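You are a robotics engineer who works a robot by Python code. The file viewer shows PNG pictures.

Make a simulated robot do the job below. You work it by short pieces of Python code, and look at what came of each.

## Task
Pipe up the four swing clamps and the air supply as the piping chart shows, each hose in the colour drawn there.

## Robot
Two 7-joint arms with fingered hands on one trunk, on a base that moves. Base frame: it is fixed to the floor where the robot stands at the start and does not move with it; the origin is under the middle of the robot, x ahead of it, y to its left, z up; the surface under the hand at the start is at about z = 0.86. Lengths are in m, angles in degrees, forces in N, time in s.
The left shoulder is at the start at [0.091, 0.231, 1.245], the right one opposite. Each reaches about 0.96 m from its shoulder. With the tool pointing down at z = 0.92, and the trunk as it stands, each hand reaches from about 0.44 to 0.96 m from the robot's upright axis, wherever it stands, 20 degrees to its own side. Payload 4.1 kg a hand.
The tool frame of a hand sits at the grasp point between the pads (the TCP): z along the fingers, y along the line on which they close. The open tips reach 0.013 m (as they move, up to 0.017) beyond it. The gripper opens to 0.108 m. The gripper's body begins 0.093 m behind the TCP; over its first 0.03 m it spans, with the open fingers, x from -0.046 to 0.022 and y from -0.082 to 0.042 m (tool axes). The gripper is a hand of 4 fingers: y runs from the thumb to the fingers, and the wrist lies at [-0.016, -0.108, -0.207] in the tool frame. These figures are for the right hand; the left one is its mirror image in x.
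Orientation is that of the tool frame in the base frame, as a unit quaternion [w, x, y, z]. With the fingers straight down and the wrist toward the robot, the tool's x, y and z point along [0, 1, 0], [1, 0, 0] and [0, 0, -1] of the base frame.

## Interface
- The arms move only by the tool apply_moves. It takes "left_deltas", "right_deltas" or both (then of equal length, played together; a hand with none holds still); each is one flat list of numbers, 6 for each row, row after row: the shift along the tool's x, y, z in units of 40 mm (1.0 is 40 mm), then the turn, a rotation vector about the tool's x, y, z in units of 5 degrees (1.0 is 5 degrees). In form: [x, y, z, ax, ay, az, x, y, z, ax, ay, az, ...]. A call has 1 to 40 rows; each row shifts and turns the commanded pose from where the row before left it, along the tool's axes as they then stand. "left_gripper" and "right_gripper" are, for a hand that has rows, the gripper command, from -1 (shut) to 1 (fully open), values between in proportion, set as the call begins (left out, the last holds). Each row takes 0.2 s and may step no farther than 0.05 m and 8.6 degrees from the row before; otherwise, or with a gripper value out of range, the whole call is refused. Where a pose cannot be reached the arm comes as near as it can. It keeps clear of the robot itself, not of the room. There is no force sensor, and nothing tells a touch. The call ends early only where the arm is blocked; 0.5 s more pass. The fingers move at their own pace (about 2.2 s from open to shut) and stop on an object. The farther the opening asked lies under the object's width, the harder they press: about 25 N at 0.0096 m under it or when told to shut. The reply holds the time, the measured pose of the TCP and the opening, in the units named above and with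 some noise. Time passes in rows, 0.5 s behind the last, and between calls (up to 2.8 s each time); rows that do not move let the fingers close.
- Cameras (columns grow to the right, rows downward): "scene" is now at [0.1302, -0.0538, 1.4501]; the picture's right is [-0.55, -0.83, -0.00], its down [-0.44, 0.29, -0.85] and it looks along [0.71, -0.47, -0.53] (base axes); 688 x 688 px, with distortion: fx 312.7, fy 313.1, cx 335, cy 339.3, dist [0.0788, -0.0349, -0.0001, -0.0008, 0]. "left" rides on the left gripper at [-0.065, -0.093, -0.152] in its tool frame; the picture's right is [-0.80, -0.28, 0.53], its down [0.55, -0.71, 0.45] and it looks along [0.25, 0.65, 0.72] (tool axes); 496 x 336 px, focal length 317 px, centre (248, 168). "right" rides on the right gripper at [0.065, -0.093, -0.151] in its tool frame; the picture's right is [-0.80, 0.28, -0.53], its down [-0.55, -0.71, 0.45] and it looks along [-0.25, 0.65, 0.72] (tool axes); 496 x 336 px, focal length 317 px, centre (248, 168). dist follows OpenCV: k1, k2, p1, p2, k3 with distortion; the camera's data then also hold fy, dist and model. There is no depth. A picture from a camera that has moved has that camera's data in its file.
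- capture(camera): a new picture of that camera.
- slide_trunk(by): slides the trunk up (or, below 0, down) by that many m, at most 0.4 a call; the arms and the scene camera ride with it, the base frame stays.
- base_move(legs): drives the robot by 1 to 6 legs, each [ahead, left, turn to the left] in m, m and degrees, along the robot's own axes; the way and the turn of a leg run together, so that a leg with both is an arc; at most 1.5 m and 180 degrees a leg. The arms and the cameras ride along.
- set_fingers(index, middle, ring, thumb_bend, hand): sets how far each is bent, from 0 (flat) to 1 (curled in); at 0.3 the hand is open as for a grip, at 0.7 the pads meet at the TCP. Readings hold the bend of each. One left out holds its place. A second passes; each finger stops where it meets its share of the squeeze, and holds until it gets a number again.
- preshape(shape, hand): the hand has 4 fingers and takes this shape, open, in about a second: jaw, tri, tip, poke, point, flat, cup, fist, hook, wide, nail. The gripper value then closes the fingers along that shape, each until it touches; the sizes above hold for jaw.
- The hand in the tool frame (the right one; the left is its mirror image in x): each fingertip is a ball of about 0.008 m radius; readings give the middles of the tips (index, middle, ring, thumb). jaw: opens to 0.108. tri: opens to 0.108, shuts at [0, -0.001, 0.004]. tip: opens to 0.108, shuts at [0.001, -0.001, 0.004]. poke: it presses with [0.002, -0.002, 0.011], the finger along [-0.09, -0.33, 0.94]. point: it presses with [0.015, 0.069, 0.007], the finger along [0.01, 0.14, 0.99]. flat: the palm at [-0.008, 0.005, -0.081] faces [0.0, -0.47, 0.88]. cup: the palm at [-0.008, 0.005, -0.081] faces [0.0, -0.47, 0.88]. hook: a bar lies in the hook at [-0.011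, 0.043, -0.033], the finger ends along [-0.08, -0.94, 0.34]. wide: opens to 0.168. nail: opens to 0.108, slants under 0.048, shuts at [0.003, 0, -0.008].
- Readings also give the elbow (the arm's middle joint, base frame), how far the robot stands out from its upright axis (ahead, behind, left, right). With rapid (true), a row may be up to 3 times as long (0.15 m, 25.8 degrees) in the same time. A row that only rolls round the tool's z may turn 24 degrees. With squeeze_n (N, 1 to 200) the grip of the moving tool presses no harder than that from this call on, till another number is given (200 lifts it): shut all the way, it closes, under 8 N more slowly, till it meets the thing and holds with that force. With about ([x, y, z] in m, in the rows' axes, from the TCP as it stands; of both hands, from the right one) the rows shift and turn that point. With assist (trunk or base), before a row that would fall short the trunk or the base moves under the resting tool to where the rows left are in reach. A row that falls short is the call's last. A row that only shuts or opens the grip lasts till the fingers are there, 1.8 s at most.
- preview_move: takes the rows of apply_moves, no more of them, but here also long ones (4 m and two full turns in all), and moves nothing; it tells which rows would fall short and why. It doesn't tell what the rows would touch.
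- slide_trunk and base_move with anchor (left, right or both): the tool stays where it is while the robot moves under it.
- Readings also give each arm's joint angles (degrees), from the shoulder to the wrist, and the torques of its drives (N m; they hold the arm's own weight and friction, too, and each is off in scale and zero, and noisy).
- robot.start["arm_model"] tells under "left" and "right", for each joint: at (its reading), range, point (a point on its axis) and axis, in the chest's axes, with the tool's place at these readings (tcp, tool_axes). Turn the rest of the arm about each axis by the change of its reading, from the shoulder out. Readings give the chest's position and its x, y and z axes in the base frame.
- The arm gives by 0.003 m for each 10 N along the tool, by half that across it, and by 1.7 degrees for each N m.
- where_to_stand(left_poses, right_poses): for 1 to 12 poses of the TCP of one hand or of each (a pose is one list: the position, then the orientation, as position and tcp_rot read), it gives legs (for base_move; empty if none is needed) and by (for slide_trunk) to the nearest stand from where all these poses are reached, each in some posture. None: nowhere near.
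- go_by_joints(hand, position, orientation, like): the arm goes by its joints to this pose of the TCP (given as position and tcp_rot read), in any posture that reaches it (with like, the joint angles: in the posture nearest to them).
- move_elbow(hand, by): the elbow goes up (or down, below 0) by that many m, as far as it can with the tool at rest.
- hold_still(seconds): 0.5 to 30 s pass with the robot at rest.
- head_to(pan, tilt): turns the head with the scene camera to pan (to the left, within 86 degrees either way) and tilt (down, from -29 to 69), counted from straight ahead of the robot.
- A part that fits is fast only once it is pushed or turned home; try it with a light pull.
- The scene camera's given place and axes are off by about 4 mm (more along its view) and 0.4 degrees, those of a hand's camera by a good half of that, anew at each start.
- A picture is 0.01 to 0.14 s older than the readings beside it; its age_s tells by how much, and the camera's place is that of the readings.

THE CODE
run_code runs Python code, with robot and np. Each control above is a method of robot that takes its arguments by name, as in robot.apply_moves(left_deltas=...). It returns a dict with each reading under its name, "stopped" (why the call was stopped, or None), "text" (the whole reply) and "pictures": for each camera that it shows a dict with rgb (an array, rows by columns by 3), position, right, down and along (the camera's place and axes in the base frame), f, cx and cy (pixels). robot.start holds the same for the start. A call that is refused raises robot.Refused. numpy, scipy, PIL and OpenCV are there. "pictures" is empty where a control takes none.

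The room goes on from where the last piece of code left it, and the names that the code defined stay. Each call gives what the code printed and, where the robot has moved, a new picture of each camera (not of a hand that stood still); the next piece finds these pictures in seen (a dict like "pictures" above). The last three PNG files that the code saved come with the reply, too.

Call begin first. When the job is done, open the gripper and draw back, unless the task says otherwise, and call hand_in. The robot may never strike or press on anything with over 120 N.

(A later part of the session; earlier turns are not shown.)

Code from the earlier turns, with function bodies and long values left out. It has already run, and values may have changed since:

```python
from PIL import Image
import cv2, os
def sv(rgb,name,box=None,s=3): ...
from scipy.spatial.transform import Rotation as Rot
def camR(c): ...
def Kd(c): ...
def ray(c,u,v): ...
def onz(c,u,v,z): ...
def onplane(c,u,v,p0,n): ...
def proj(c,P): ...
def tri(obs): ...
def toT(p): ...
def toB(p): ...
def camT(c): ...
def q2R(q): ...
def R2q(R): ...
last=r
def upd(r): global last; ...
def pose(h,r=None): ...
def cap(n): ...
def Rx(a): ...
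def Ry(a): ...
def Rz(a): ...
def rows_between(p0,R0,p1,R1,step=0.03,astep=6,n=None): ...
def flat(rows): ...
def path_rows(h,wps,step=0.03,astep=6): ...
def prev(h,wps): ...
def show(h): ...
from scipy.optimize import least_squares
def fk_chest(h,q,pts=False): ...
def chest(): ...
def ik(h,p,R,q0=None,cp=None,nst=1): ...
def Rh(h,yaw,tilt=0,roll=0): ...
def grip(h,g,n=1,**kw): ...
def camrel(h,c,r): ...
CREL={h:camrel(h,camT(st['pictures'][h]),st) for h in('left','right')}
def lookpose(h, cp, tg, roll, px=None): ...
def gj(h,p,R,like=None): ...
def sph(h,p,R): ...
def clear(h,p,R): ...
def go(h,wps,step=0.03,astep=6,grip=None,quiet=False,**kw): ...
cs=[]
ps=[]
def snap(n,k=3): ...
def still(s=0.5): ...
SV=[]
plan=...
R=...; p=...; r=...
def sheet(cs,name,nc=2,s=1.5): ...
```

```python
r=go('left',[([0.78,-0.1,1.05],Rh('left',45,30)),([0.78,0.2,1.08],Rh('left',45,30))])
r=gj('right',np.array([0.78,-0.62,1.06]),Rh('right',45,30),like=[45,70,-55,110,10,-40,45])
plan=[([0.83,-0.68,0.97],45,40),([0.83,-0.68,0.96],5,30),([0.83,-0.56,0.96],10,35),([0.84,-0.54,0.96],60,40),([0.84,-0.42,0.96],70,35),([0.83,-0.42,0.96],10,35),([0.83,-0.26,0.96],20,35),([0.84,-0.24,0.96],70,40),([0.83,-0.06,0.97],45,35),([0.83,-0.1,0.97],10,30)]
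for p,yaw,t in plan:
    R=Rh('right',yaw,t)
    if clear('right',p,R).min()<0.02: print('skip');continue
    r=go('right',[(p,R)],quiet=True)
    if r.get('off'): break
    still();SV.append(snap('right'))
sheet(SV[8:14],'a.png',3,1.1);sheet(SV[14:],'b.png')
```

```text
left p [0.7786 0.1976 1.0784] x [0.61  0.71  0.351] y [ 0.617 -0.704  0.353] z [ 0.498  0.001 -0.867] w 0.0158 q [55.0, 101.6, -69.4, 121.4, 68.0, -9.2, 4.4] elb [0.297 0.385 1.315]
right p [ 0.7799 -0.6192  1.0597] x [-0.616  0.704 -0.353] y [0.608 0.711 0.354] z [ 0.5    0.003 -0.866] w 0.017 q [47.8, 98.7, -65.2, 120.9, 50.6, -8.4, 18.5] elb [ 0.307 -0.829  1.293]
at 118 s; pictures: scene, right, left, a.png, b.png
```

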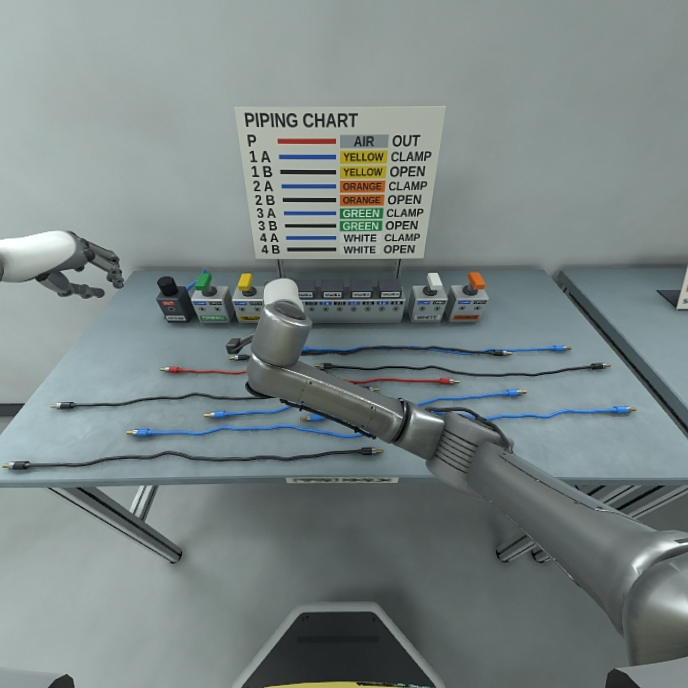

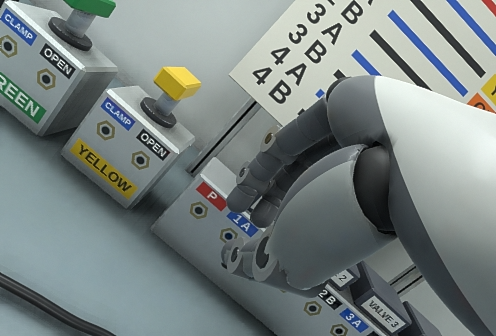

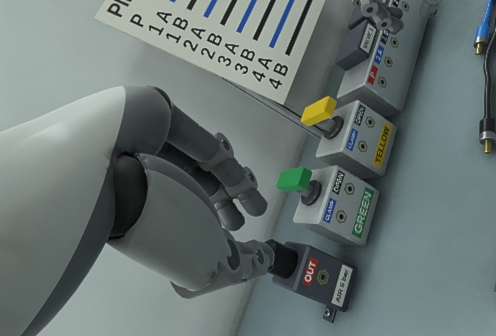

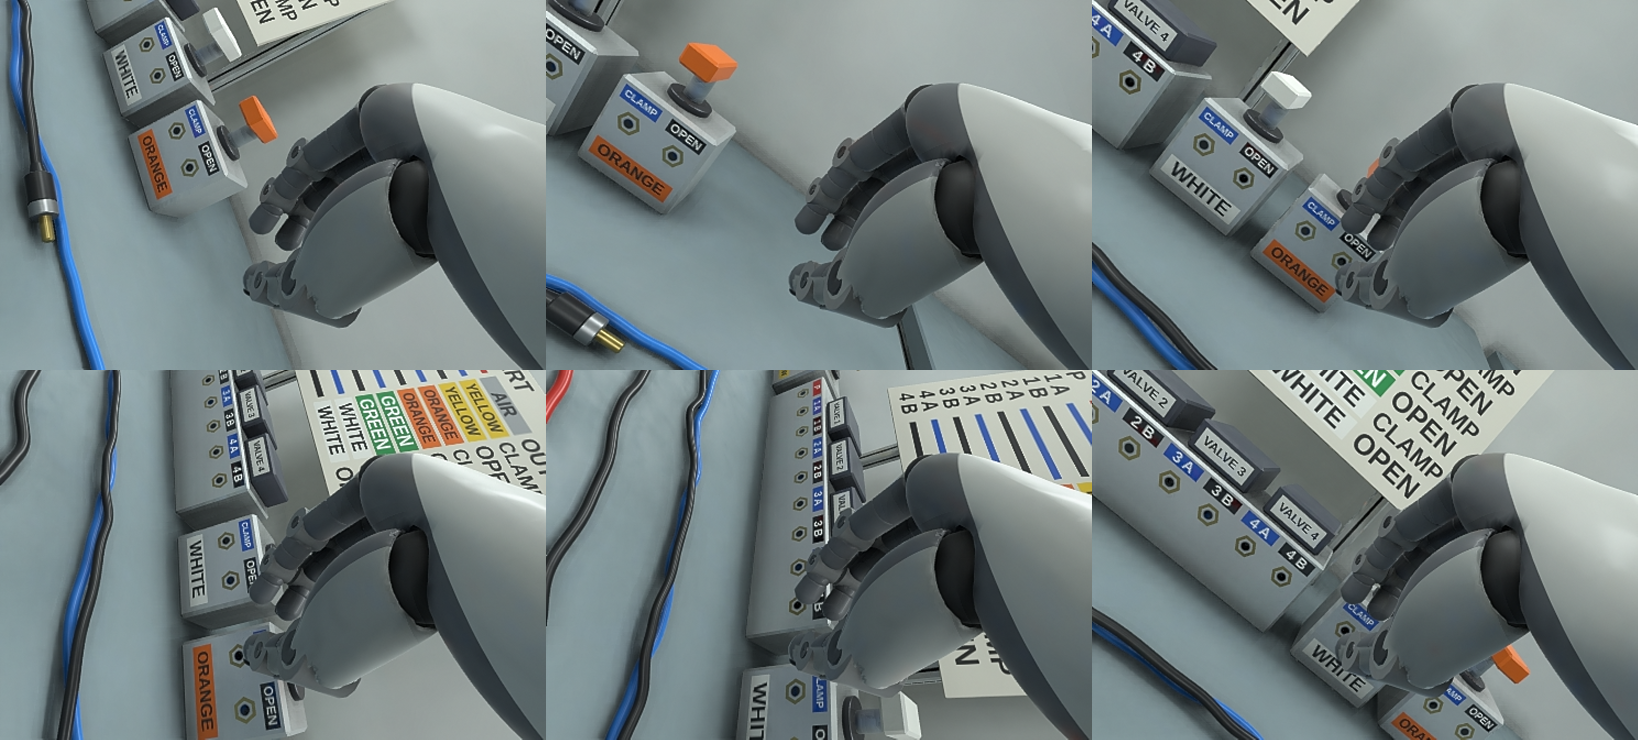

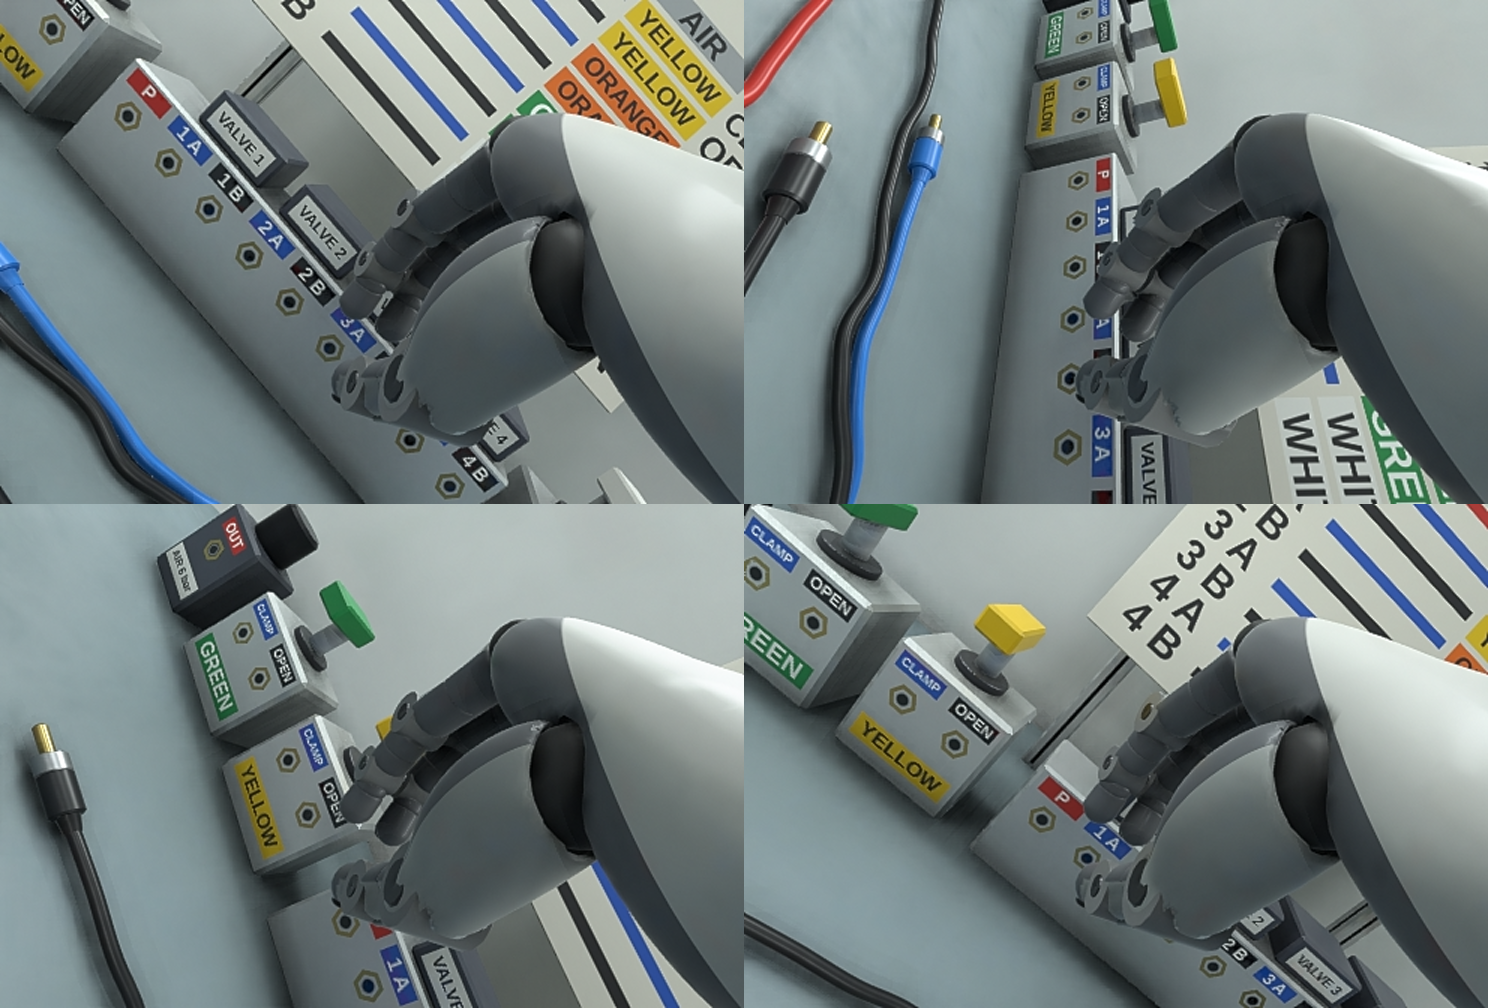

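```python
show('right')
r=go('right',[([0.78,-0.3,1.06],Rh('right',30,30)),([0.78,-0.5,1.08],Rh('right',45,30))])
k=1.5
P_=tri([(SV[5],(1221-744)/k,290/k),(SV[14],128/k,117/k),(SV[15],(1078-744)/k,181/k)]);print(P_)
B4=tri([(SV[6],602/k,(637-504)/k),(SV[7],(1153-744)/k,(674-504)/k),(SV[13],(1281-1092)/1.1,(577-370)/1.1)]);print(B4)
AIR=tri([(SV[0],468/k,262/k),(SV[1],(1249-744)/k,263/k),(SV[16],213/k,(550-504)/k)]);print(AIR)
GC=tri([(SV[0],502/k,162/k),(SV[1],(1364-744)/k,179/k),(SV[16],243/k,(633-504)/k)]);print(GC)
YC=tri([(SV[2],581/k,(706-504)/k),(SV[3],(1172-744)/k,(746-504)/k),(SV[16],288/k,(760-504)/k)]);print(YC)
WC=tri([(SV[8],146/1.1,45/1.1),(SV[10],(1204-1092)/1.1,150/1.1),(SV[6],676/k,(550-504)/k)]);print(WC)
OC=tri([(SV[8],177/1.1,131/1.1),(SV[9],(628-546)/1.1,124/1.1)]);print(OC)
```

```text
right p [ 0.8282 -0.1002  0.9689] x [-0.153  0.984 -0.092] y [0.854 0.179 0.489] z [ 0.497 -0.003 -0.868] w 0.017 q [45.8, 3.6, -55.0, 93.1, -18.8, -80.0, 58.7] elb [ 0.508 -0.42   0.961]
right p [ 0.78   -0.5013  1.0801] x [-0.607  0.713 -0.352] y [0.616 0.702 0.359] z [ 0.502  0.001 -0.865] w 0.017 q [28.0, 69.7, -22.9, 130.5, 48.8, -49.9, 11.8] elb [ 0.371 -0.797  1.116]
(array([ 0.9173, -0.0817,  0.913 ]), [array([0.7, 0.5]), array([-0.8, -0.2]), array([1. , 0.4])])
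(array([ 0.9201, -0.3701,  0.9136]), [array([ 1.6, -2.6]), array([0.9, 1.3]), array([-0.5, -1.2])])
(array([0.919 , 0.1998, 0.9144]), [array([1.9, 1.2]), array([ 0.1, -1.5]), array([ 0.8, -0.7])])
(array([0.9197, 0.1245, 0.9145]), [array([2.3, 1.4]), array([-0.1, -2.4]), array([ 0.7, -0.8])])
(array([0.9171, 0.0235, 0.9153]), [array([ 1.3, -0.4]), array([0.2, 0.7]), array([ 0.5, -0.5])])
(array([ 0.9205, -0.4373,  0.911 ]), [array([1.7, 2.6]), array([-2.4, -4.3]), array([ 4. , -0.5])])
(array([ 0.9152, -0.5385,  0.9136]), [array([0.5, 0.1]), array([-0.6,  0.3])])
at 121 s; pictures: scene, right
```

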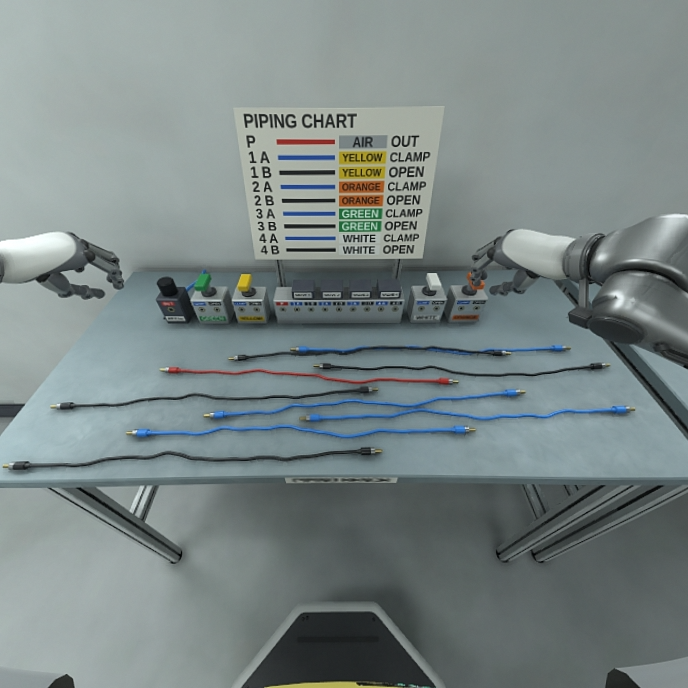

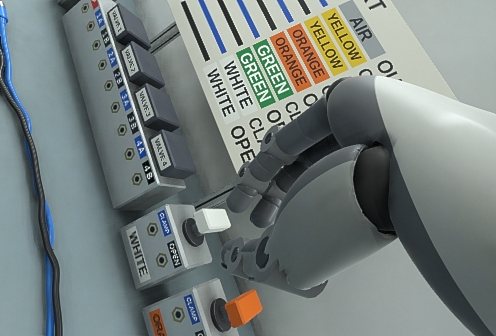

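```python
PORT={}
for i,n in enumerate(['P','1A','1B','2A','2B','3A','3B','4A','4B']): PORT[n]=np.array([0.918,-0.0817-0.036*i,0.914])
PORT['AIR']=np.array([.918,.1998,.914])
for n,y in(('G',.1245),('Y',.0235),('W',-.4373),('O',-.5385)):
    PORT[n+'C']=np.array([.918,y,.914]);PORT[n+'O']=np.array([.918,y-.036,.914])
def rect(c,p0,ex,ey,w,h,res):
    # image of plane: columns along ex, rows along ey, centred on p0
    a=(np.arange(w)-(w-1)/2)*res;b=(np.arange(h)-(h-1)/2)*res
    A,B=np.meshgrid(a,b);P=np.array(p0)+A[...,None]*np.array(ex,float)+B[...,None]*np.array(ey,float)
    P=P.reshape(-1,3);q=(P-c['position'])@camR(c)
    if 'dist' in c: uv=proj(c,P)
    else: uv=q[:,:2]/q[:,2:]*c['f']+np.array([c['cx'],c['cy']])
    uv[q[:,2]<0.01]=-99
    uv=uv.reshape(h,w,2).astype(np.float32)
    return cv2.remap(c['rgb'],uv[...,0],uv[...,1],cv2.INTER_CUBIC)
def face(c,p,w=120,res=0.00025): return rect(c,p,[0,-1,0],[0,0,-1],w,w,res)
ims=[]
for i,n in((5,'1B'),(6,'3A'),(14,'2A'),(15,'3A'),(9,'OC'),(1,'AIR'),(2,'YC'),(16,'GO')):
    ims.append(face(SV[i],PORT[n],300,0.0001))
sheet(ims,'a.png',4,1)
```

```text
at 121 s; pictures: a.png
```

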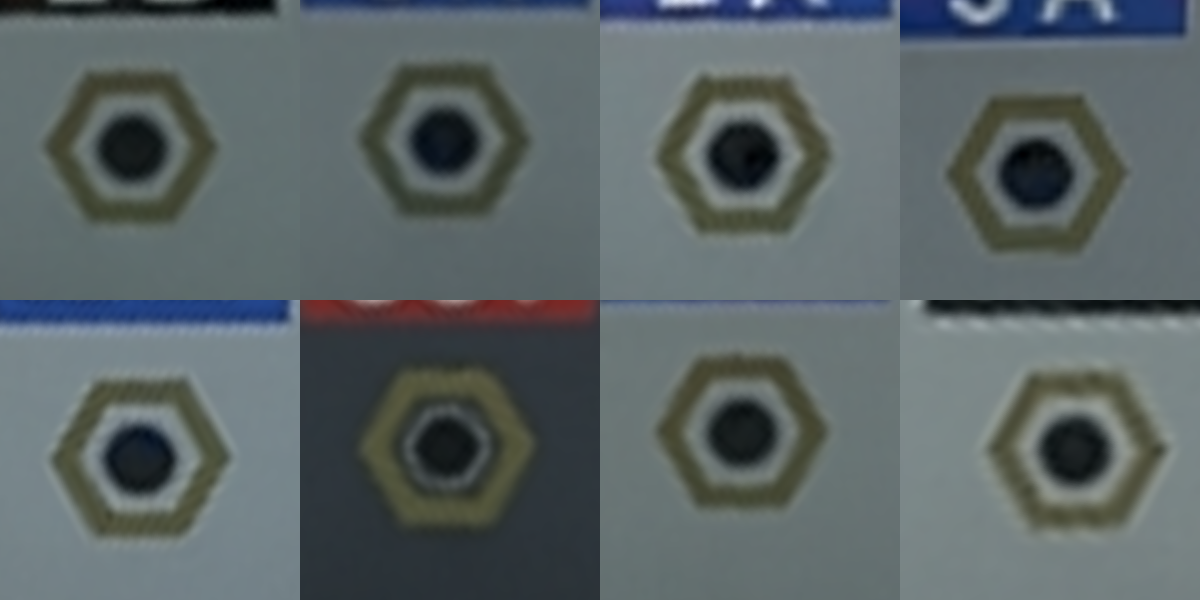

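```python
def mktemp(air=False,res=0.2):
    a=np.arange(-50,51)*res;X,Y=np.meshgrid(a,a);r=np.hypot(X,Y)
    hx=np.max([np.abs(X*np.cos(t)+Y*np.sin(t)) for t in np.radians([90,30,150])],0)
    if air:
        T=np.full(X.shape,50.);T[hx<7.8]=85;T[hx<5.3]=50;T[r<4.3]=100;T[r<3.4]=30
    else:
        T=np.full(X.shape,125.);T[hx<7.8]=75;T[hx<5.3]=120;T[r<3.5]=28
    return cv2.GaussianBlur(T.astype(np.float32),(0,0),2.2)
TP={False:mktemp(),True:mktemp(True)}
def subpk(m):
    j,i=np.unravel_index(np.argmax(m),m.shape);s=m[j,i]
    if 0<j<m.shape[0]-1 and 0<i<m.shape[1]-1:
        di=.5*(m[j,i-1]-m[j,i+1])/(m[j,i-1]-2*s+m[j,i+1]);dj=.5*(m[j-1,i]-m[j+1,i])/(m[j-1,i]-2*s+m[j+1,i])
        return i+di,j+dj,s
    return i,j,0
def findport(c,n,rng=40):
    p=PORT[n];uv=proj(c,p);H,W=c['rgb'].shape[:2]
    if np.dot(p-c['position'],c['along'])<0.03 or not(12<uv[0]<W-12 and 12<uv[1]<H-12): return None
    g=face(c,p,101+2*rng,0.0002).astype(np.float32).mean(2)
    m=cv2.matchTemplate(g,TP[n=='AIR'],cv2.TM_CCOEFF_NORMED);i,j,s=subpk(m)
    q=p+np.array([0,-(i-rng)*.0002,-(j-rng)*.0002])
    return proj(c,q),s,q
OBS=[]
for i,c in enumerate(SV):
    o=[]
    for n in PORT:
        f=findport(c,n)
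        if f and f[1]>0.8: OBS.append((i,n,f[0]));o.append((n,round(float(f[1]),2)))
    print(i,o)
names=list(PORT)
def corr(c,x):
    d=dict(c);R=camR(c);R2=R@Rot.from_rotvec(x[3:6]).as_matrix()
    d['position']=c['position']+R@x[:3];d['right'],d['down'],d['along']=R2.T
    if len(x)>6: d['f']=c['f']*(1+x[6]);
    return d
def fproj(c,P):
    q=(np.array(P)-c['position'])@camR(c);return q[...,:2]/q[...,2:]*c['f']+np.array([c['cx'],c['cy']])
def ba(sp=None,sr=None):
    nv=len(SV)
    def f(x):
        P=x[:54].reshape(18,3);cs=[corr(c,x[54:60] if c['name']=='left' else x[60:66]) for c in SV]
        ex=[x[54:57]/.003,x[57:60]/.005,x[60:63]/.003,x[63:66]/.005]
        if sp:
            v=x[66:].reshape(nv,6);cs=[corr(c,v[i]) for i,c in enumerate(cs)];ex+=[v[:,:3].ravel()/sp,v[:,3:].ravel()/sr]
        return np.concatenate([(fproj(cs[i],P[names.index(n)])-uv)/0.15 for i,n,uv in OBS]+ex)
    x0=np.r_[np.array([PORT[n] for n in names]).ravel(),np.zeros(12+(6*nv if sp else 0))]
    s=least_squares(f,x0,x_scale=1e-3);res=s.fun[:2*len(OBS)]*.15
    print('rms px',res.std());return s.x,res.reshape(-1,2)
x,res=ba();print(x[54:66])
for n,p in zip(names,x[:54].reshape(18,3)):print(n,p)
for i in range(len(SV)): print(i,np.mean([res[k] for k,o in enumerate(OBS) if o[0]==i],0))
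```

```text
0 [('AIR', 0.95), ('GC', 0.97), ('GO', 0.97), ('YC', 0.97)]
1 [('AIR', 0.94), ('GC', 0.97), ('GO', 0.98)]
2 [('GC', 0.98), ('GO', 0.98), ('YC', 0.98), ('YO', 0.98)]
3 [('P', 0.97), ('1A', 0.96), ('1B', 0.97), ('2A', 0.96), ('GO', 0.98), ('YC', 0.97), ('YO', 0.97)]
4 [('1A', 0.97), ('1B', 0.97), ('2A', 0.96), ('2B', 0.95), ('3A', 0.95), ('3B', 0.95), ('4A', 0.95), ('4B', 0.94)]
5 [('P', 0.98), ('1A', 0.97), ('1B', 0.98), ('2A', 0.98), ('2B', 0.98), ('GO', 0.93)]
6 [('1A', 0.93), ('2B', 0.98), ('3A', 0.97), ('3B', 0.97), ('4A', 0.98), ('4B', 0.98), ('WC', 0.98)]
7 [('2A', 0.86), ('2B', 0.96), ('3A', 0.95), ('3B', 0.97), ('4A', 0.97), ('4B', 0.97), ('WC', 0.96), ('WO', 0.96), ('OC', 0.93)]
8 [('WC', 0.97), ('WO', 0.97), ('OC', 0.97), ('OO', 0.97)]
9 [('OC', 0.97), ('OO', 0.97)]
10 [('4B', 0.98), ('WC', 0.97), ('WO', 0.98), ('OC', 0.97), ('OO', 0.88)]
11 [('3A', 0.96), ('3B', 0.97), ('4A', 0.97), ('4B', 0.97), ('WC', 0.97), ('WO', 0.97), ('OO', 0.98)]
12 [('P', 0.93), ('1A', 0.94), ('1B', 0.95), ('2A', 0.95), ('2B', 0.96), ('3A', 0.97), ('3B', 0.97), ('4A', 0.86), ('4B', 0.84), ('WC', 0.98)]
13 [('2B', 0.97), ('3A', 0.98), ('3B', 0.97), ('4A', 0.97), ('4B', 0.98), ('WC', 0.88), ('OC', 0.85)]
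14 [('P', 0.98), ('1A', 0.98), ('1B', 0.98), ('2A', 0.98), ('2B', 0.97), ('3A', 0.98), ('4A', 0.83), ('4B', 0.85), ('YO', 0.98)]
15 [('P', 0.97), ('1A', 0.97), ('1B', 0.97), ('2A', 0.86), ('3A', 0.98), ('GO', 0.94), ('YC', 0.95), ('YO', 0.96)]
16 [('P', 0.82), ('1A', 0.93), ('AIR', 0.94), ('GC', 0.97), ('GO', 0.98), ('YC', 0.98), ('YO', 0.97)]
17 [('P', 0.98), ('1A', 0.89), ('2B', 0.96), ('GO', 0.98), ('YC', 0.98), ('YO', 0.98)]
rms px 0.4707745624471421
[-0.0018 -0.0031 -0.0092 -0.0033  0.0078  0.0015  0.0014  0.0021 -0.004   0.      0.0026  0.0042]
P [ 0.9148 -0.0842  0.9153]
1A [ 0.9147 -0.12    0.9152]
1B [ 0.9146 -0.1561  0.9149]
2A [ 0.9147 -0.1921  0.915 ]
2B [ 0.9148 -0.2282  0.9151]
3A [ 0.9151 -0.2643  0.9148]
3B [ 0.9151 -0.3004  0.9151]
4A [ 0.915  -0.3365  0.9148]
4B [ 0.9153 -0.3728  0.9147]
AIR [0.9162 0.1967 0.9158]
GC [0.9162 0.1204 0.9157]
GO [0.9157 0.0825 0.9155]
YC [0.9151 0.0204 0.9159]
YO [ 0.9143 -0.0175  0.916 ]
WC [ 0.9148 -0.4399  0.915 ]
WO [ 0.9143 -0.4784  0.9148]
OC [ 0.9135 -0.5403  0.9149]
OO [ 0.9116 -0.5785  0.9156]
0 [0.7104 0.0396]
1 [-0.2572 -0.6886]
2 [-0.3603  0.8374]
3 [-0.6366 -0.169 ]
4 [-0.4243  0.2686]
5 [-0.4522 -0.1164]
6 [ 0.4225 -0.1463]
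7 [ 0.7555 -0.0509]
8 [0.5451 0.0059]
9 [0.4623 0.4179]
10 [-0.5724 -0.6712]
11 [ 0.0143 -0.1109]
12 [-0.4736  0.1049]
13 [-0.1492 -0.1067]
14 [ 0.7795 -0.1742]
15 [ 0.3049 -0.0295]
16 [-0.4534  0.1902]
17 [-0.1912  0.5142]
at 121 s; pictures: none, as the robot has not moved
```

```python
OBS=[]
for i,c in enumerate(SV):
    for n in PORT:
        f=findport(c,n)
        if f and f[1]>0.925: OBS.append((i,n,f[0]))
def ba2(sp,sr,sf):
    nv=len(SV);I=np.array([o[0] for o in OBS]);J=np.array([names.index(o[1]) for o in OBS]);U=np.array([o[2] for o in OBS])
    def f(x):
        P=x[:54].reshape(18,3);v=x[68:].reshape(nv,6)
        cs=[corr(corr(c,x[54:61] if c['name']=='left' else x[61:68]),v[i]) for i,c in enumerate(SV)]
        pr=np.array([fproj(c,P) for c in cs])
        sg=np.r_[[.003]*3,[.005]*3,sf]
        return np.r_[((pr[I,J]-U)/0.08).ravel(),x[54:61]/sg,x[61:68]/sg,v[:,:3].ravel()/sp,v[:,3:].ravel()/sr]
    x0=np.r_[np.array([PORT[n] for n in names]).ravel(),np.zeros(14+6*nv)]
    s=least_squares(f,x0,x_scale=1e-3);res=s.fun[:2*len(OBS)]*.08
    print('rms px',res.std(),'cost',s.cost,s.x[54:61],s.x[61:68]);return s.x,res.reshape(-1,2)
x,res=ba2(.0005,.002,1e-5)
x,res=ba2(.0005,.002,.02)
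for n,p in zip(names,x[:54].reshape(18,3)):print(n,p)
print((x[68:].reshape(-1,6)*1000).round(1))
print(np.array([camrel(c['name'],c,c['r'])[0] for c in SV])*1000)
```

```text
rms px 0.01742485951955532 cost 26.005513937876177 [ 0.0009  0.0002 -0.0061 -0.0001  0.0049  0.0025 -0.    ] [-0.0011  0.0027 -0.0007 -0.0011  0.0023  0.0031  0.    ]
rms px 0.016797433824623564 cost 25.261267767169606 [ 0.0007 -0.0001 -0.0051 -0.0009  0.0058  0.0026 -0.0033] [-0.0013  0.0031 -0.0016 -0.0002  0.0031  0.0031  0.0032]
P [ 0.9178 -0.0837  0.9119]
1A [ 0.9177 -0.1196  0.9118]
1B [ 0.9176 -0.1557  0.9118]
2A [ 0.9175 -0.1917  0.9118]
2B [ 0.9174 -0.2277  0.9118]
3A [ 0.9172 -0.2638  0.9118]
3B [ 0.9171 -0.2998  0.9117]
4A [ 0.917  -0.3359  0.9117]
4B [ 0.9168 -0.3719  0.9117]
AIR [0.919  0.1975 0.9119]
GC [0.9187 0.1214 0.9119]
GO [0.9185 0.0834 0.9119]
YC [0.9182 0.0213 0.9119]
YO [ 0.918  -0.0167  0.9119]
WC [ 0.9166 -0.439   0.9117]
WO [ 0.9164 -0.4771  0.9116]
OC [ 0.9162 -0.5392  0.9116]
OO [ 0.9163 -0.5771  0.9115]
[[ 0.6  0.2  0.1 -1.5  2.3 -0.4]
 [-0.6 -0.3 -0.3  2.  -1.2  0.7]
 [-0.1  0.4  0.4 -1.6 -1.1  0.9]
 [-0.  -0.   0.4 -0.8 -0.4  0.2]
 [-0.1  0.   0.3 -0.9 -0.6  0.2]
 [-0.6 -0.2 -0.7  1.4 -0.9 -0. ]
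 [ 0.3 -0.3  0.1  0.7  0.5  0.3]
 [ 0.6  0.2 -0.3  0.5  2.3 -1.4]
 [ 0.1 -0.2  0.1  0.6  0.7 -0.2]
 [ 0.1 -0.1  0.   0.3  0.5  0. ]
 [-0.7 -0.4  0.2  1.  -1.6  1. ]
 [ 0.   0.1 -0.6  1.8  0.1  1.6]
 [-0.1  0.1 -0.4 -0.7  0.2  0.9]
 [-0.3 -0.   0.4 -0.5 -0.4  1.1]
 [ 0.5  0.1  0.1  0.1  1.5 -1.5]
 [ 0.3 -0.1  0.3 -1.4  0.8 -1.1]
 [-0.1  0.1 -0.3 -0.8 -0.8 -0.8]
 [ 0.1  0.3  0.2 -0.4 -0.5 -0.6]]
[[ -62.4897  -91.5764 -152.7472]
 [ -65.8938  -90.9784 -150.4548]
 [ -67.131   -92.526  -151.8768]
 [ -63.8716  -91.3051 -153.6829]
 [ -64.2004  -92.6084 -151.1657]
 [ -64.5919  -91.1941 -151.0969]
 [ -64.7331  -90.6996 -151.8067]
 [ -64.269   -91.6244 -152.3944]
 [  63.8869  -93.3771 -151.6697]
 [  65.4781  -92.6918 -151.6213]
 [  64.1903  -92.6781 -151.8468]
 [  64.203   -92.1191 -151.1933]
 [  65.0227  -92.7424 -150.89  ]
 [  64.245   -92.1819 -151.9159]
 [  66.0312  -92.6587 -152.0441]
 [  64.8921  -93.2697 -151.3236]
 [  65.0664  -92.1817 -151.9143]
 [  65.0395  -90.8116 -152.0908]]
at 121 s; pictures: none, as the robot has not moved
```

```python
x,res=ba2(.0006,.002,1e-5)
for n,p in zip(names,x[:54].reshape(18,3)):PORT[n]=p
CX={'left':x[54:60].copy(),'right':x[61:67].copy()}
SVc=[corr(corr(c,CX[c['name']]),x[68:].reshape(-1,6)[i]) for i,c in enumerate(SV)]
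print(PORT['P'],PORT['4B'],PORT['AIR'],PORT['OO'])
for h in('left','right'):
    rel=[camrel(h,c,c['r']) for c in SVc if c['name']==h]
    t=np.array([a for a,b in rel]);Rm=Rot.from_matrix([b for a,b in rel]).mean()
    print(h,t.mean(0),t.std(0),np.degrees((Rot.from_matrix([b for a,b in rel])*Rm.inv()).as_rotvec().std(0)))
    CREL[h]=(t.mean(0),Rm.as_matrix())
k=1.5
T1=tri([(SVc[16],40/k,(727-504)/k),(SVc[4],709/k,497/k),(SVc[3],(1383-744)/k,(672-504)/k)]);print(T1)
c0=T1[0]+np.array([0,-0.025,0])
ims=[]
for i in(16,4,3):
    c=SVc[i];d=c0-c['position'];d[1]=0;d/=np.linalg.norm(d);e=np.cross(d,[0,-1,0])
    ims.append(rect(c,c0,[0,-1,0],e,800,300,0.0001))
ims.append(rect(SVc[14],[0.9176,-0.08,0.87],[0,-1,0],[0,0,-1],800,300,0.0001))
sheet(ims,'a.png',2,1)
```

```text
rms px 0.01613261313179359 cost 22.408884238825372 [ 0.001   0.0003 -0.0059 -0.0001  0.0049  0.0026 -0.    ] [-0.0011  0.0028 -0.0005 -0.0011  0.0022  0.0031  0.    ]
[ 0.9179 -0.0836  0.9117] [ 0.917  -0.3718  0.9116] [0.919  0.1975 0.9117] [ 0.9166 -0.5771  0.9114]
left [-0.0668 -0.0959 -0.1554] [0.0011 0.0007 0.0007] [0.0664 0.1053 0.0831]
right [ 0.0643 -0.0951 -0.1502] [0.0005 0.0006 0.0003] [0.1042 0.0706 0.0715]
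(array([0.7872, 0.0332, 0.8705]), [array([-0.6, -0.1]), array([-1.4, -0. ]), array([ 0.4, -0.1])])
at 121 s; pictures: a.png
```

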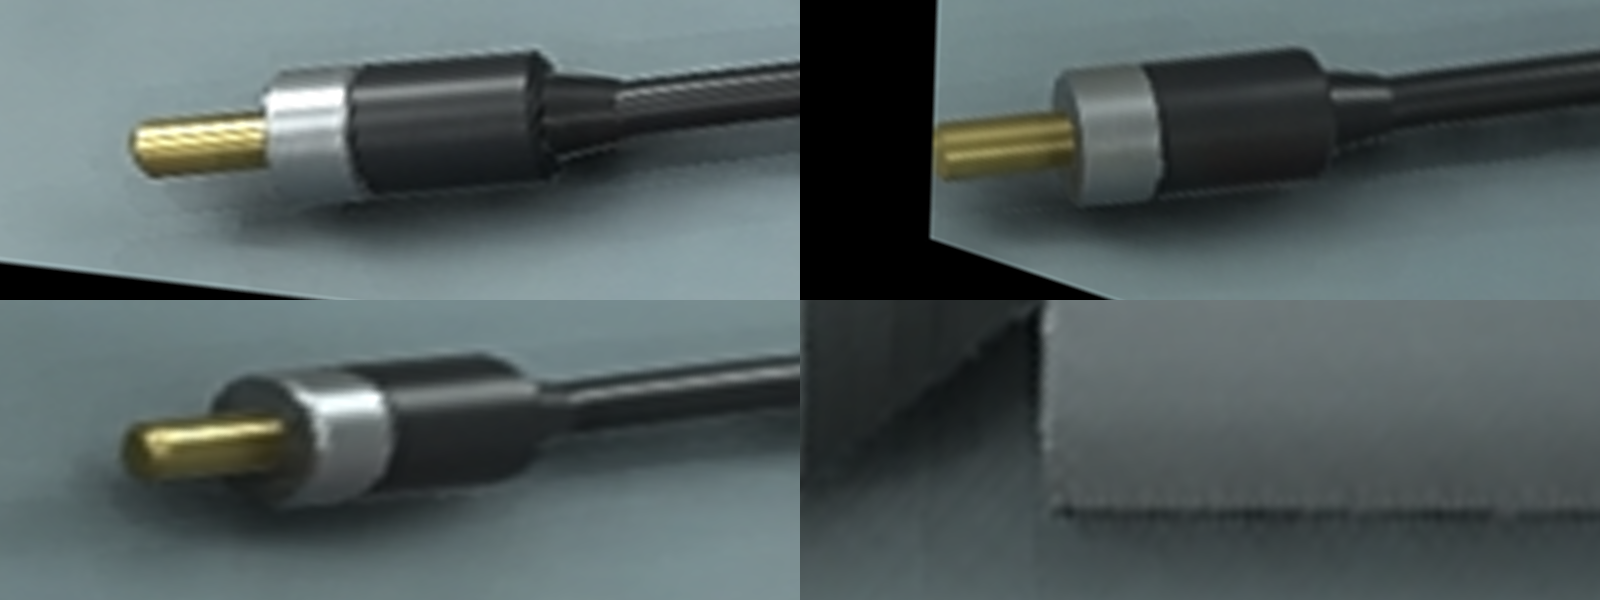

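```python
ZT=0.8637;ZP=0.8705
for h in('right','left'):
    r=upd(robot.preshape(shape='tip',hand=h))
    for g in(-0.2,-0.35,-0.5,-0.6,-0.7,-0.8): r=grip(h,g,3)
    r=grip(h,-0.4,3)
still()
S=snap('scene',5)
# scene mount correction from ports + known plug tip
ob=[(n,findport(S,n,50)) for n in PORT];print([(n,round(float(f[1]),2),((f[2]-PORT[n])*1000).round(1)[1:]) for n,f in ob if f])
def top(c,x0=0.5,x1=0.95,y0=0.45,y1=-0.92,res=0.001,z=ZP,grid=0.1):
    w=int(round((y0-y1)/res));h=int(round((x1-x0)/res))
    im=rect(c,[(x0+x1)/2,(y0+y1)/2,z],[0,-1,0],[-1,0,0],w,h,res).copy()
    if grid:
        for y in np.arange(np.ceil(y1/grid)*grid,y0,grid):
            u=int((y0-y)/res);cv2.line(im,(u,0),(u,8),(255,255,0),1);cv2.line(im,(u,h-8),(u,h),(255,255,0),1);cv2.putText(im,'%.2f'%y,(u-18,h-12),0,0.4,(255,255,0),1)
        for x in np.arange(np.ceil(x0/grid)*grid,x1,grid):
            v=int((x1-x)/res);cv2.line(im,(0,v),(8,v),(255,255,0),1);cv2.putText(im,'%.2f'%x,(10,v+4),0,0.4,(255,255,0),1)
    return im
Image.fromarray(top(S)).save('a.png')
```

```text
right w 0.0423 [-0.0004, 0.0278, 0.0038] [-0.0017, -0.0289, 0.0027] [0.54, 0.93, 0.95, 0.55]
right w 0.0347 [-0.0009, 0.0262, 0.0056] [-0.0027, -0.0261, 0.0032] [0.56, 0.93, 0.95, 0.57]
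right w 0.0277 [0.0011, 0.0201, 0.004] [-0.0011, -0.0215, 0.0019] [0.6, 0.93, 0.95, 0.6]
right w 0.0201 [-0.0002, 0.0182, 0.0035] [-0.0006, -0.0192, 0.003] [0.61, 0.93, 0.95, 0.63]
right w 0.0171 [0.0002, 0.0134, 0.0042] [0.0006, -0.0146, 0.0018] [0.66, 0.94, 0.95, 0.65]
right w 0.0092 [0.0011, 0.0127, 0.0037] [-0.0007, -0.0138, 0.0041] [0.66, 0.93, 0.95, 0.67]
right w 0.0334 [0.0003, 0.0234, 0.004] [-0.0013, -0.0243, 0.0031] [0.58, 0.93, 0.95, 0.57]
left w 0.0435 [-0.0003, 0.0291, 0.0044] [0.0023, -0.0304, 0.0027] [0.54, 0.93, 0.95, 0.54]
left w 0.0341 [-0.0001, 0.0248, 0.0037] [0.0021, -0.0263, 0.0029] [0.57, 0.93, 0.95, 0.57]
left w 0.0253 [-0.0003, 0.0211, 0.0052] [0.0011, -0.022, 0.0031] [0.59, 0.93, 0.95, 0.61]
left w 0.0178 [-0.0003, 0.0181, 0.005] [0.0007, -0.019, 0.003] [0.62, 0.93, 0.95, 0.63]
left w 0.0151 [0.0001, 0.0151, 0.0041] [0.0005, -0.0161, 0.003] [0.64, 0.93, 0.95, 0.65]
left w 0.0099 [0.0, 0.0126, 0.0058] [-0.0001, -0.0133, 0.0029] [0.65, 0.93, 0.95, 0.66]
left w 0.0305 [-0.0004, 0.0236, 0.0048] [0.0023, -0.0243, 0.0027] [0.57, 0.93, 0.95, 0.59]
[('P', 0.8, array([ 2.1, -5.6])), ('1A', 0.82, array([ 1.6, -5.5])), ('1B', 0.79, array([ 1.1, -5.6])), ('2A', 0.81, array([ 0.4, -5.1])), ('2B', 0.85, array([-0. , -4.5])), ('3A', 0.81, array([-0.5, -4.3])), ('3B', 0.83, array([-1. , -3.8])), ('4A', 0.84, array([-1.3, -3.4])), ('4B', 0.8, array([-2., -3.])), ('AIR', 0.75, array([ 7.8, -8.8])), ('GC', 0.84, array([ 6.1, -7.8])), ('GO', 0.86, array([ 5.4, -7.4])), ('YC', 0.84, array([ 4.1, -6.7])), ('YO', 0.83, array([ 3.2, -6.5])), ('WC', 0.83, array([-2.1, -1.5])), ('WO', 0.85, array([-2.7, -1.2])), ('OC', 0.83, array([-3.1, -0.6])), ('OO', 0.81, array([-3.6, -0.2]))]
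at 143 s; pictures: scene, right, left, a.png
```

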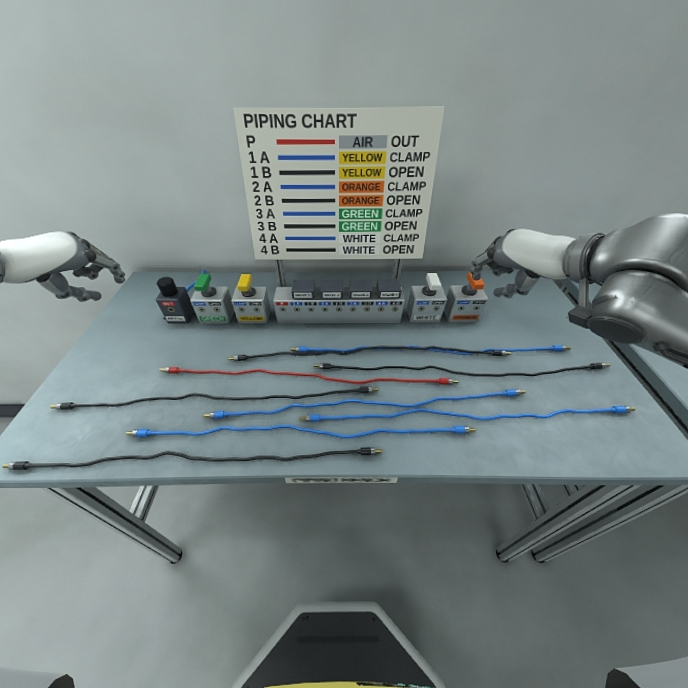

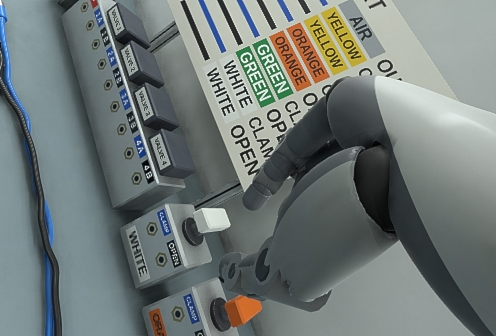

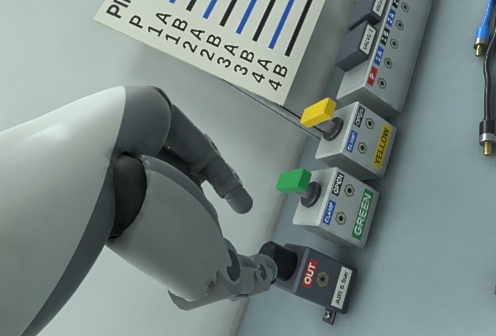

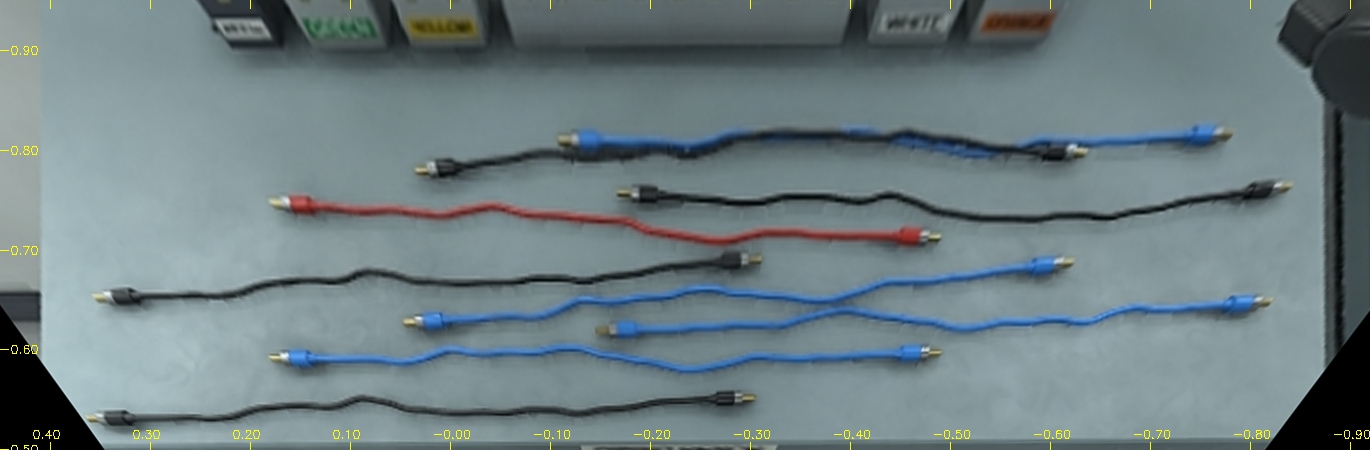

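```python
k=1.1
T2=tri([(SVc[8],48/k,238/k),(SVc[9],(620-546)/k,346/k)]);print(T2)
obs=[(PORT[n],f[0]) for n,f in ob]
obs+=[(T1[0],proj(S,[0.782,0.0345,ZP])),(T2[0],proj(S,[0.7965,-0.637,ZP]))]
s=least_squares(lambda x:np.r_[np.concatenate([(proj(corr(S,x),P)-uv)/0.25 for P,uv in obs]),x[:3]/.004,x[3:]/.007],np.zeros(6),x_scale=1e-3);print(s.x,s.fun[:-6].std()*.25)
CX['scene']=s.x
def look(n,k=3): 
    c=snap(n,k);return corr(c,CX[n])
PP=np.array([0,-0.0005,0.0035]);TILT=38
def gpose(h,pt,psi,tilt=None,pitch=0,roll=0):
    R=Rz(psi)@Ry(-pitch)@Rh(h,90,TILT if tilt is None else tilt,roll)
    return np.array(pt,float)-R@PP,R
def dirv(psi): return np.array([np.cos(np.radians(psi)),np.sin(np.radians(psi)),0])
tip=T1[0];psi=94
pt=tip-dirv(psi)*0.0315
for dz in(0.05,0.002):
    p,R=gpose('left',pt+[0,0,dz],psi);print(p,clear('left',p,R),ik('left',p,R))
p,R=gpose('left',PORT['GO']-[0.017,0,0],0);print(p,clear('left',p,R),ik('left',p,R))
p,R=gpose('left',pt+[0,0,0.05],psi)
print(prev('left',[(p+[0,0,.06],R),(p,R),(p-[0,0,0.048],R)])['text'])
```

```text
(array([ 0.8011, -0.6309,  0.8677]), [array([ 0., -0.]), array([-0. ,  0.1])])
[ 0.0022  0.0058  0.0101  0.0123 -0.0033  0.0074] 0.23222943911148644
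[ 0.7901 -0.0003  0.9232] [0.033 0.043 0.127] (np.float64(0.0), array([  84.,   44., -105.,  113.,   43.,  -96.,   87.]), np.float64(19.0), array([0.59, 0.17, 1.24]))
[ 0.7901 -0.0003  0.8752] [-0.015  0.043  0.136] (np.float64(0.0), array([  78.,   42., -104.,  108.,   37.,  -96.,   87.]), np.float64(19.0), array([0.59, 0.17, 1.2 ]))
[0.8993 0.0829 0.9145] [ 0.024 -0.019  0.102] (np.float64(0.0), array([ 59.,  66., -68.,  93., 103., -29., -78.]), np.float64(51.0), array([0.48, 0.32, 1.18]))
every row is in reach
left fingertips at the last pose, as now bent (base frame): [[0.762, -0.285, 0.872], [0.727, -0.303, 0.921], [0.726, -0.294, 0.94], [0.716, -0.271, 0.875]]
at 143 s; pictures: scene
```

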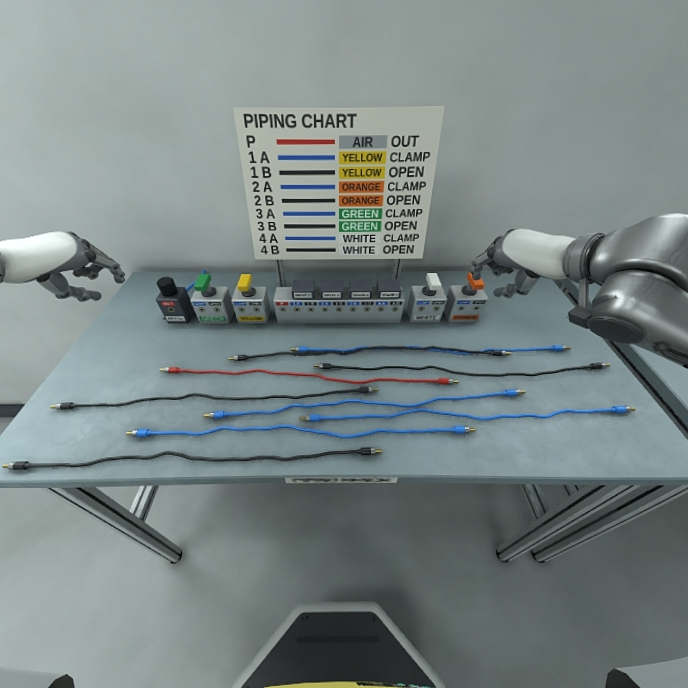

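```python
p,R=gpose('left',pt+[0,0,0.035],psi)
r=go('left',[(p+[0,0,.08],R),(p,R)])
still()
L=look('left')
def mark(c,pts,col=(255,0,255),s=1,im=None,off=(0,0)):
    for P in pts:
        u,v=(proj(c,P)-np.array(off)+0.5)*s-0.5;cv2.circle(im,(int(round(u)),int(round(v))),3,col,-1)
    return im
def zoom(c,P,w=120,s=6,pts=[],h=None):
    h=h or w
    u,v=proj(c,P);x0=int(round(u-w/2));y0=int(round(v-h/2))
    im=np.array(Image.fromarray(c['rgb']).crop((x0,y0,x0+w,y0+h)).resize((w*s,h*s),Image.BICUBIC))
    return mark(c,pts,s=s,im=im,off=(x0,y0))
def tips(h,r=None):
    r=r or last;p,R=pose(h,r);f=np.array(r[h+'_fingertips']);return p+f[0]@R.T,p+f[3]@R.T
Image.fromarray(zoom(L,pt+[0,0,.02],200,5,[tip,pt,tip-dirv(psi)*.04,*tips('left')])).save('a.png')
```

```text
left p [0.7898 0.0026 0.9062] x [-0.052  0.785  0.617] y [0.998 0.065 0.002] z [-0.039  0.616 -0.787] w 0.0305 q [64.7, 43.4, -83.4, 110.6, 27.7, -106.6, 71.8] elb [0.562 0.193 1.13 ]
at 148 s; pictures: scene, left, a.png
```

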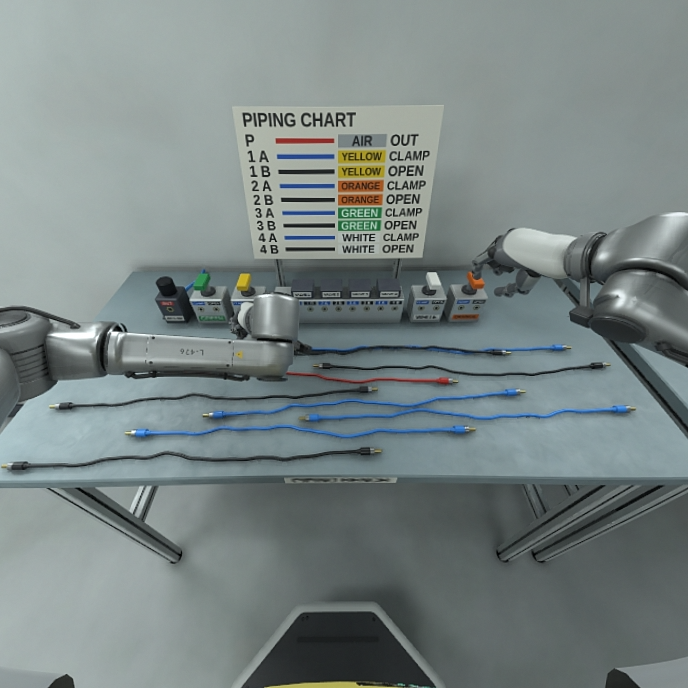

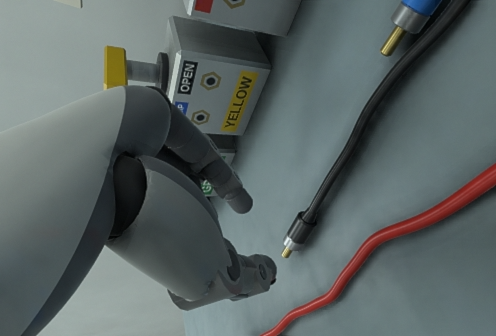

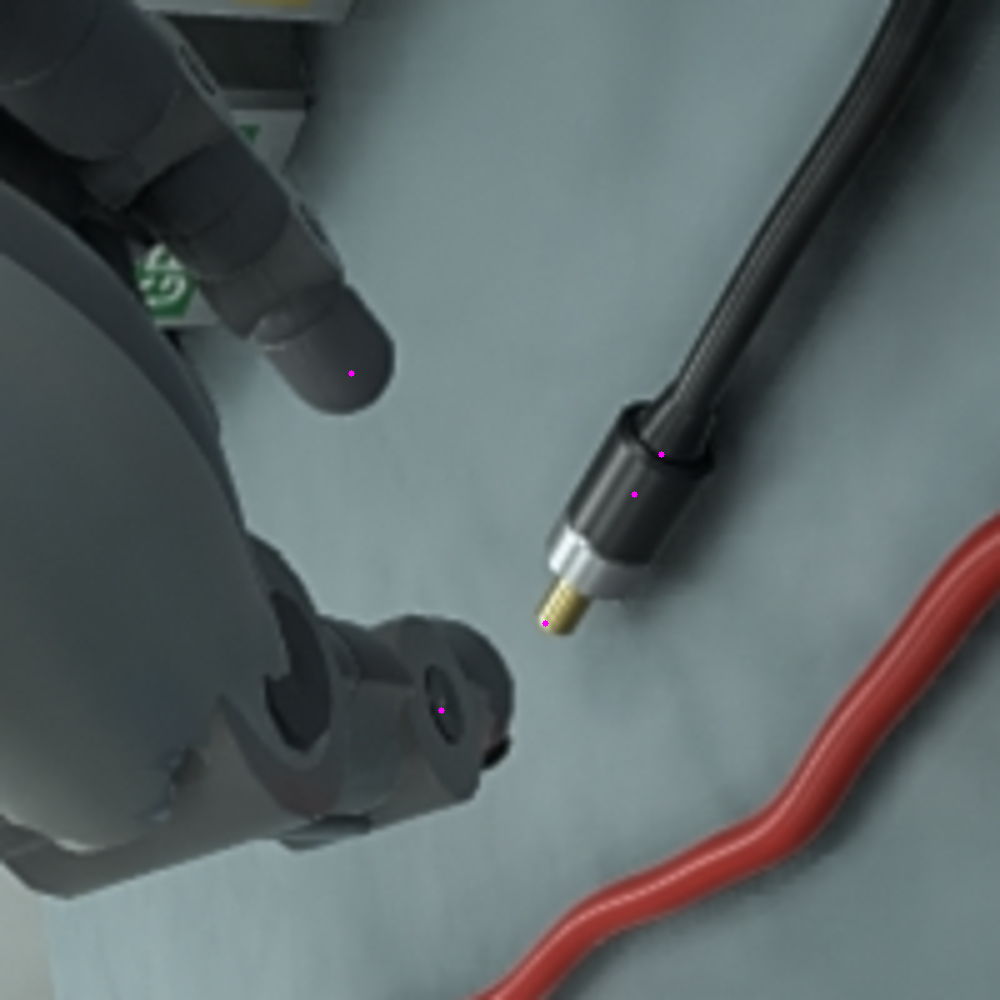

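```python
def rel(h,d,rv=(0,0,0),n=None,step=0.01,pad=0,**kw):
    p,R=pose(h);d=np.array(d,float)
    R1=Rot.from_rotvec(np.radians(rv)).as_matrix()@R
    rows=rows_between(p,R,p+d,R1,step,3,n)+[np.zeros(6)]*pad
    return upd(robot.apply_moves(**{h+'_deltas':flat(rows)},**kw))
def stat(h):
    a,b=tips(h);print(pose(h)[0],'idx',a,'th',b,'w',last[h+'_grip_width'],last[h+'_fingertips'][0],last[h+'_fingertips'][3],np.round(last[h+'_joint torques'],1))
stat('left')
r=rel('left',[0,-0.0015,-0.025],pad=1);stat('left')
for i in range(3):
    r=rel('left',[0,0,-0.002],pad=1);stat('left')
L=look('left')
Image.fromarray(zoom(L,pt+[0,0,.0],160,6,[tip,pt,tip-dirv(psi)*.04,*tips('left')])).save('a.png')
```

```text
[0.7899 0.0024 0.9064] idx [0.8133 0.0065 0.9024] th [0.7655 0.0042 0.9057] w 0.0305 [-0.0004, 0.0236, 0.0048] [0.0023, -0.0243, 0.0027] [20.7  5.7  8.4  2.2 -1.8 -0.1  0.2]
[0.7908 0.0002 0.8837] idx [0.8142 0.0045 0.8797] th [0.7664 0.0021 0.883 ] w 0.0305 [-0.0004, 0.0236, 0.0048] [0.0023, -0.0243, 0.0027] [20.1  5.9  8.2  2.6 -1.9 -0.1  0.2]
[ 0.7903 -0.0009  0.8823] idx [0.8137 0.0033 0.8783] th [0.7659 0.0009 0.8815] w 0.0305 [-0.0004, 0.0236, 0.0048] [0.0023, -0.0243, 0.0027] [20.2  5.5  8.1  2.2 -1.9 -0.1  0.2]
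[ 0.7902 -0.0013  0.8789] idx [0.8135 0.0029 0.8749] th [0.7657 0.0005 0.8781] w 0.0305 [-0.0004, 0.0236, 0.0048] [0.0023, -0.0243, 0.0027] [20.3  6.3  8.3  2.5 -1.8 -0.1  0.2]
[ 0.7899 -0.0003  0.8787] idx [0.8133 0.0039 0.8747] th [0.7654 0.0015 0.8779] w 0.0305 [-0.0004, 0.0236, 0.0048] [0.0023, -0.0243, 0.0027] [20.2  5.3  8.3  2.2 -1.9 -0.1  0.2]
at 150 s; pictures: scene, left, a.png
```

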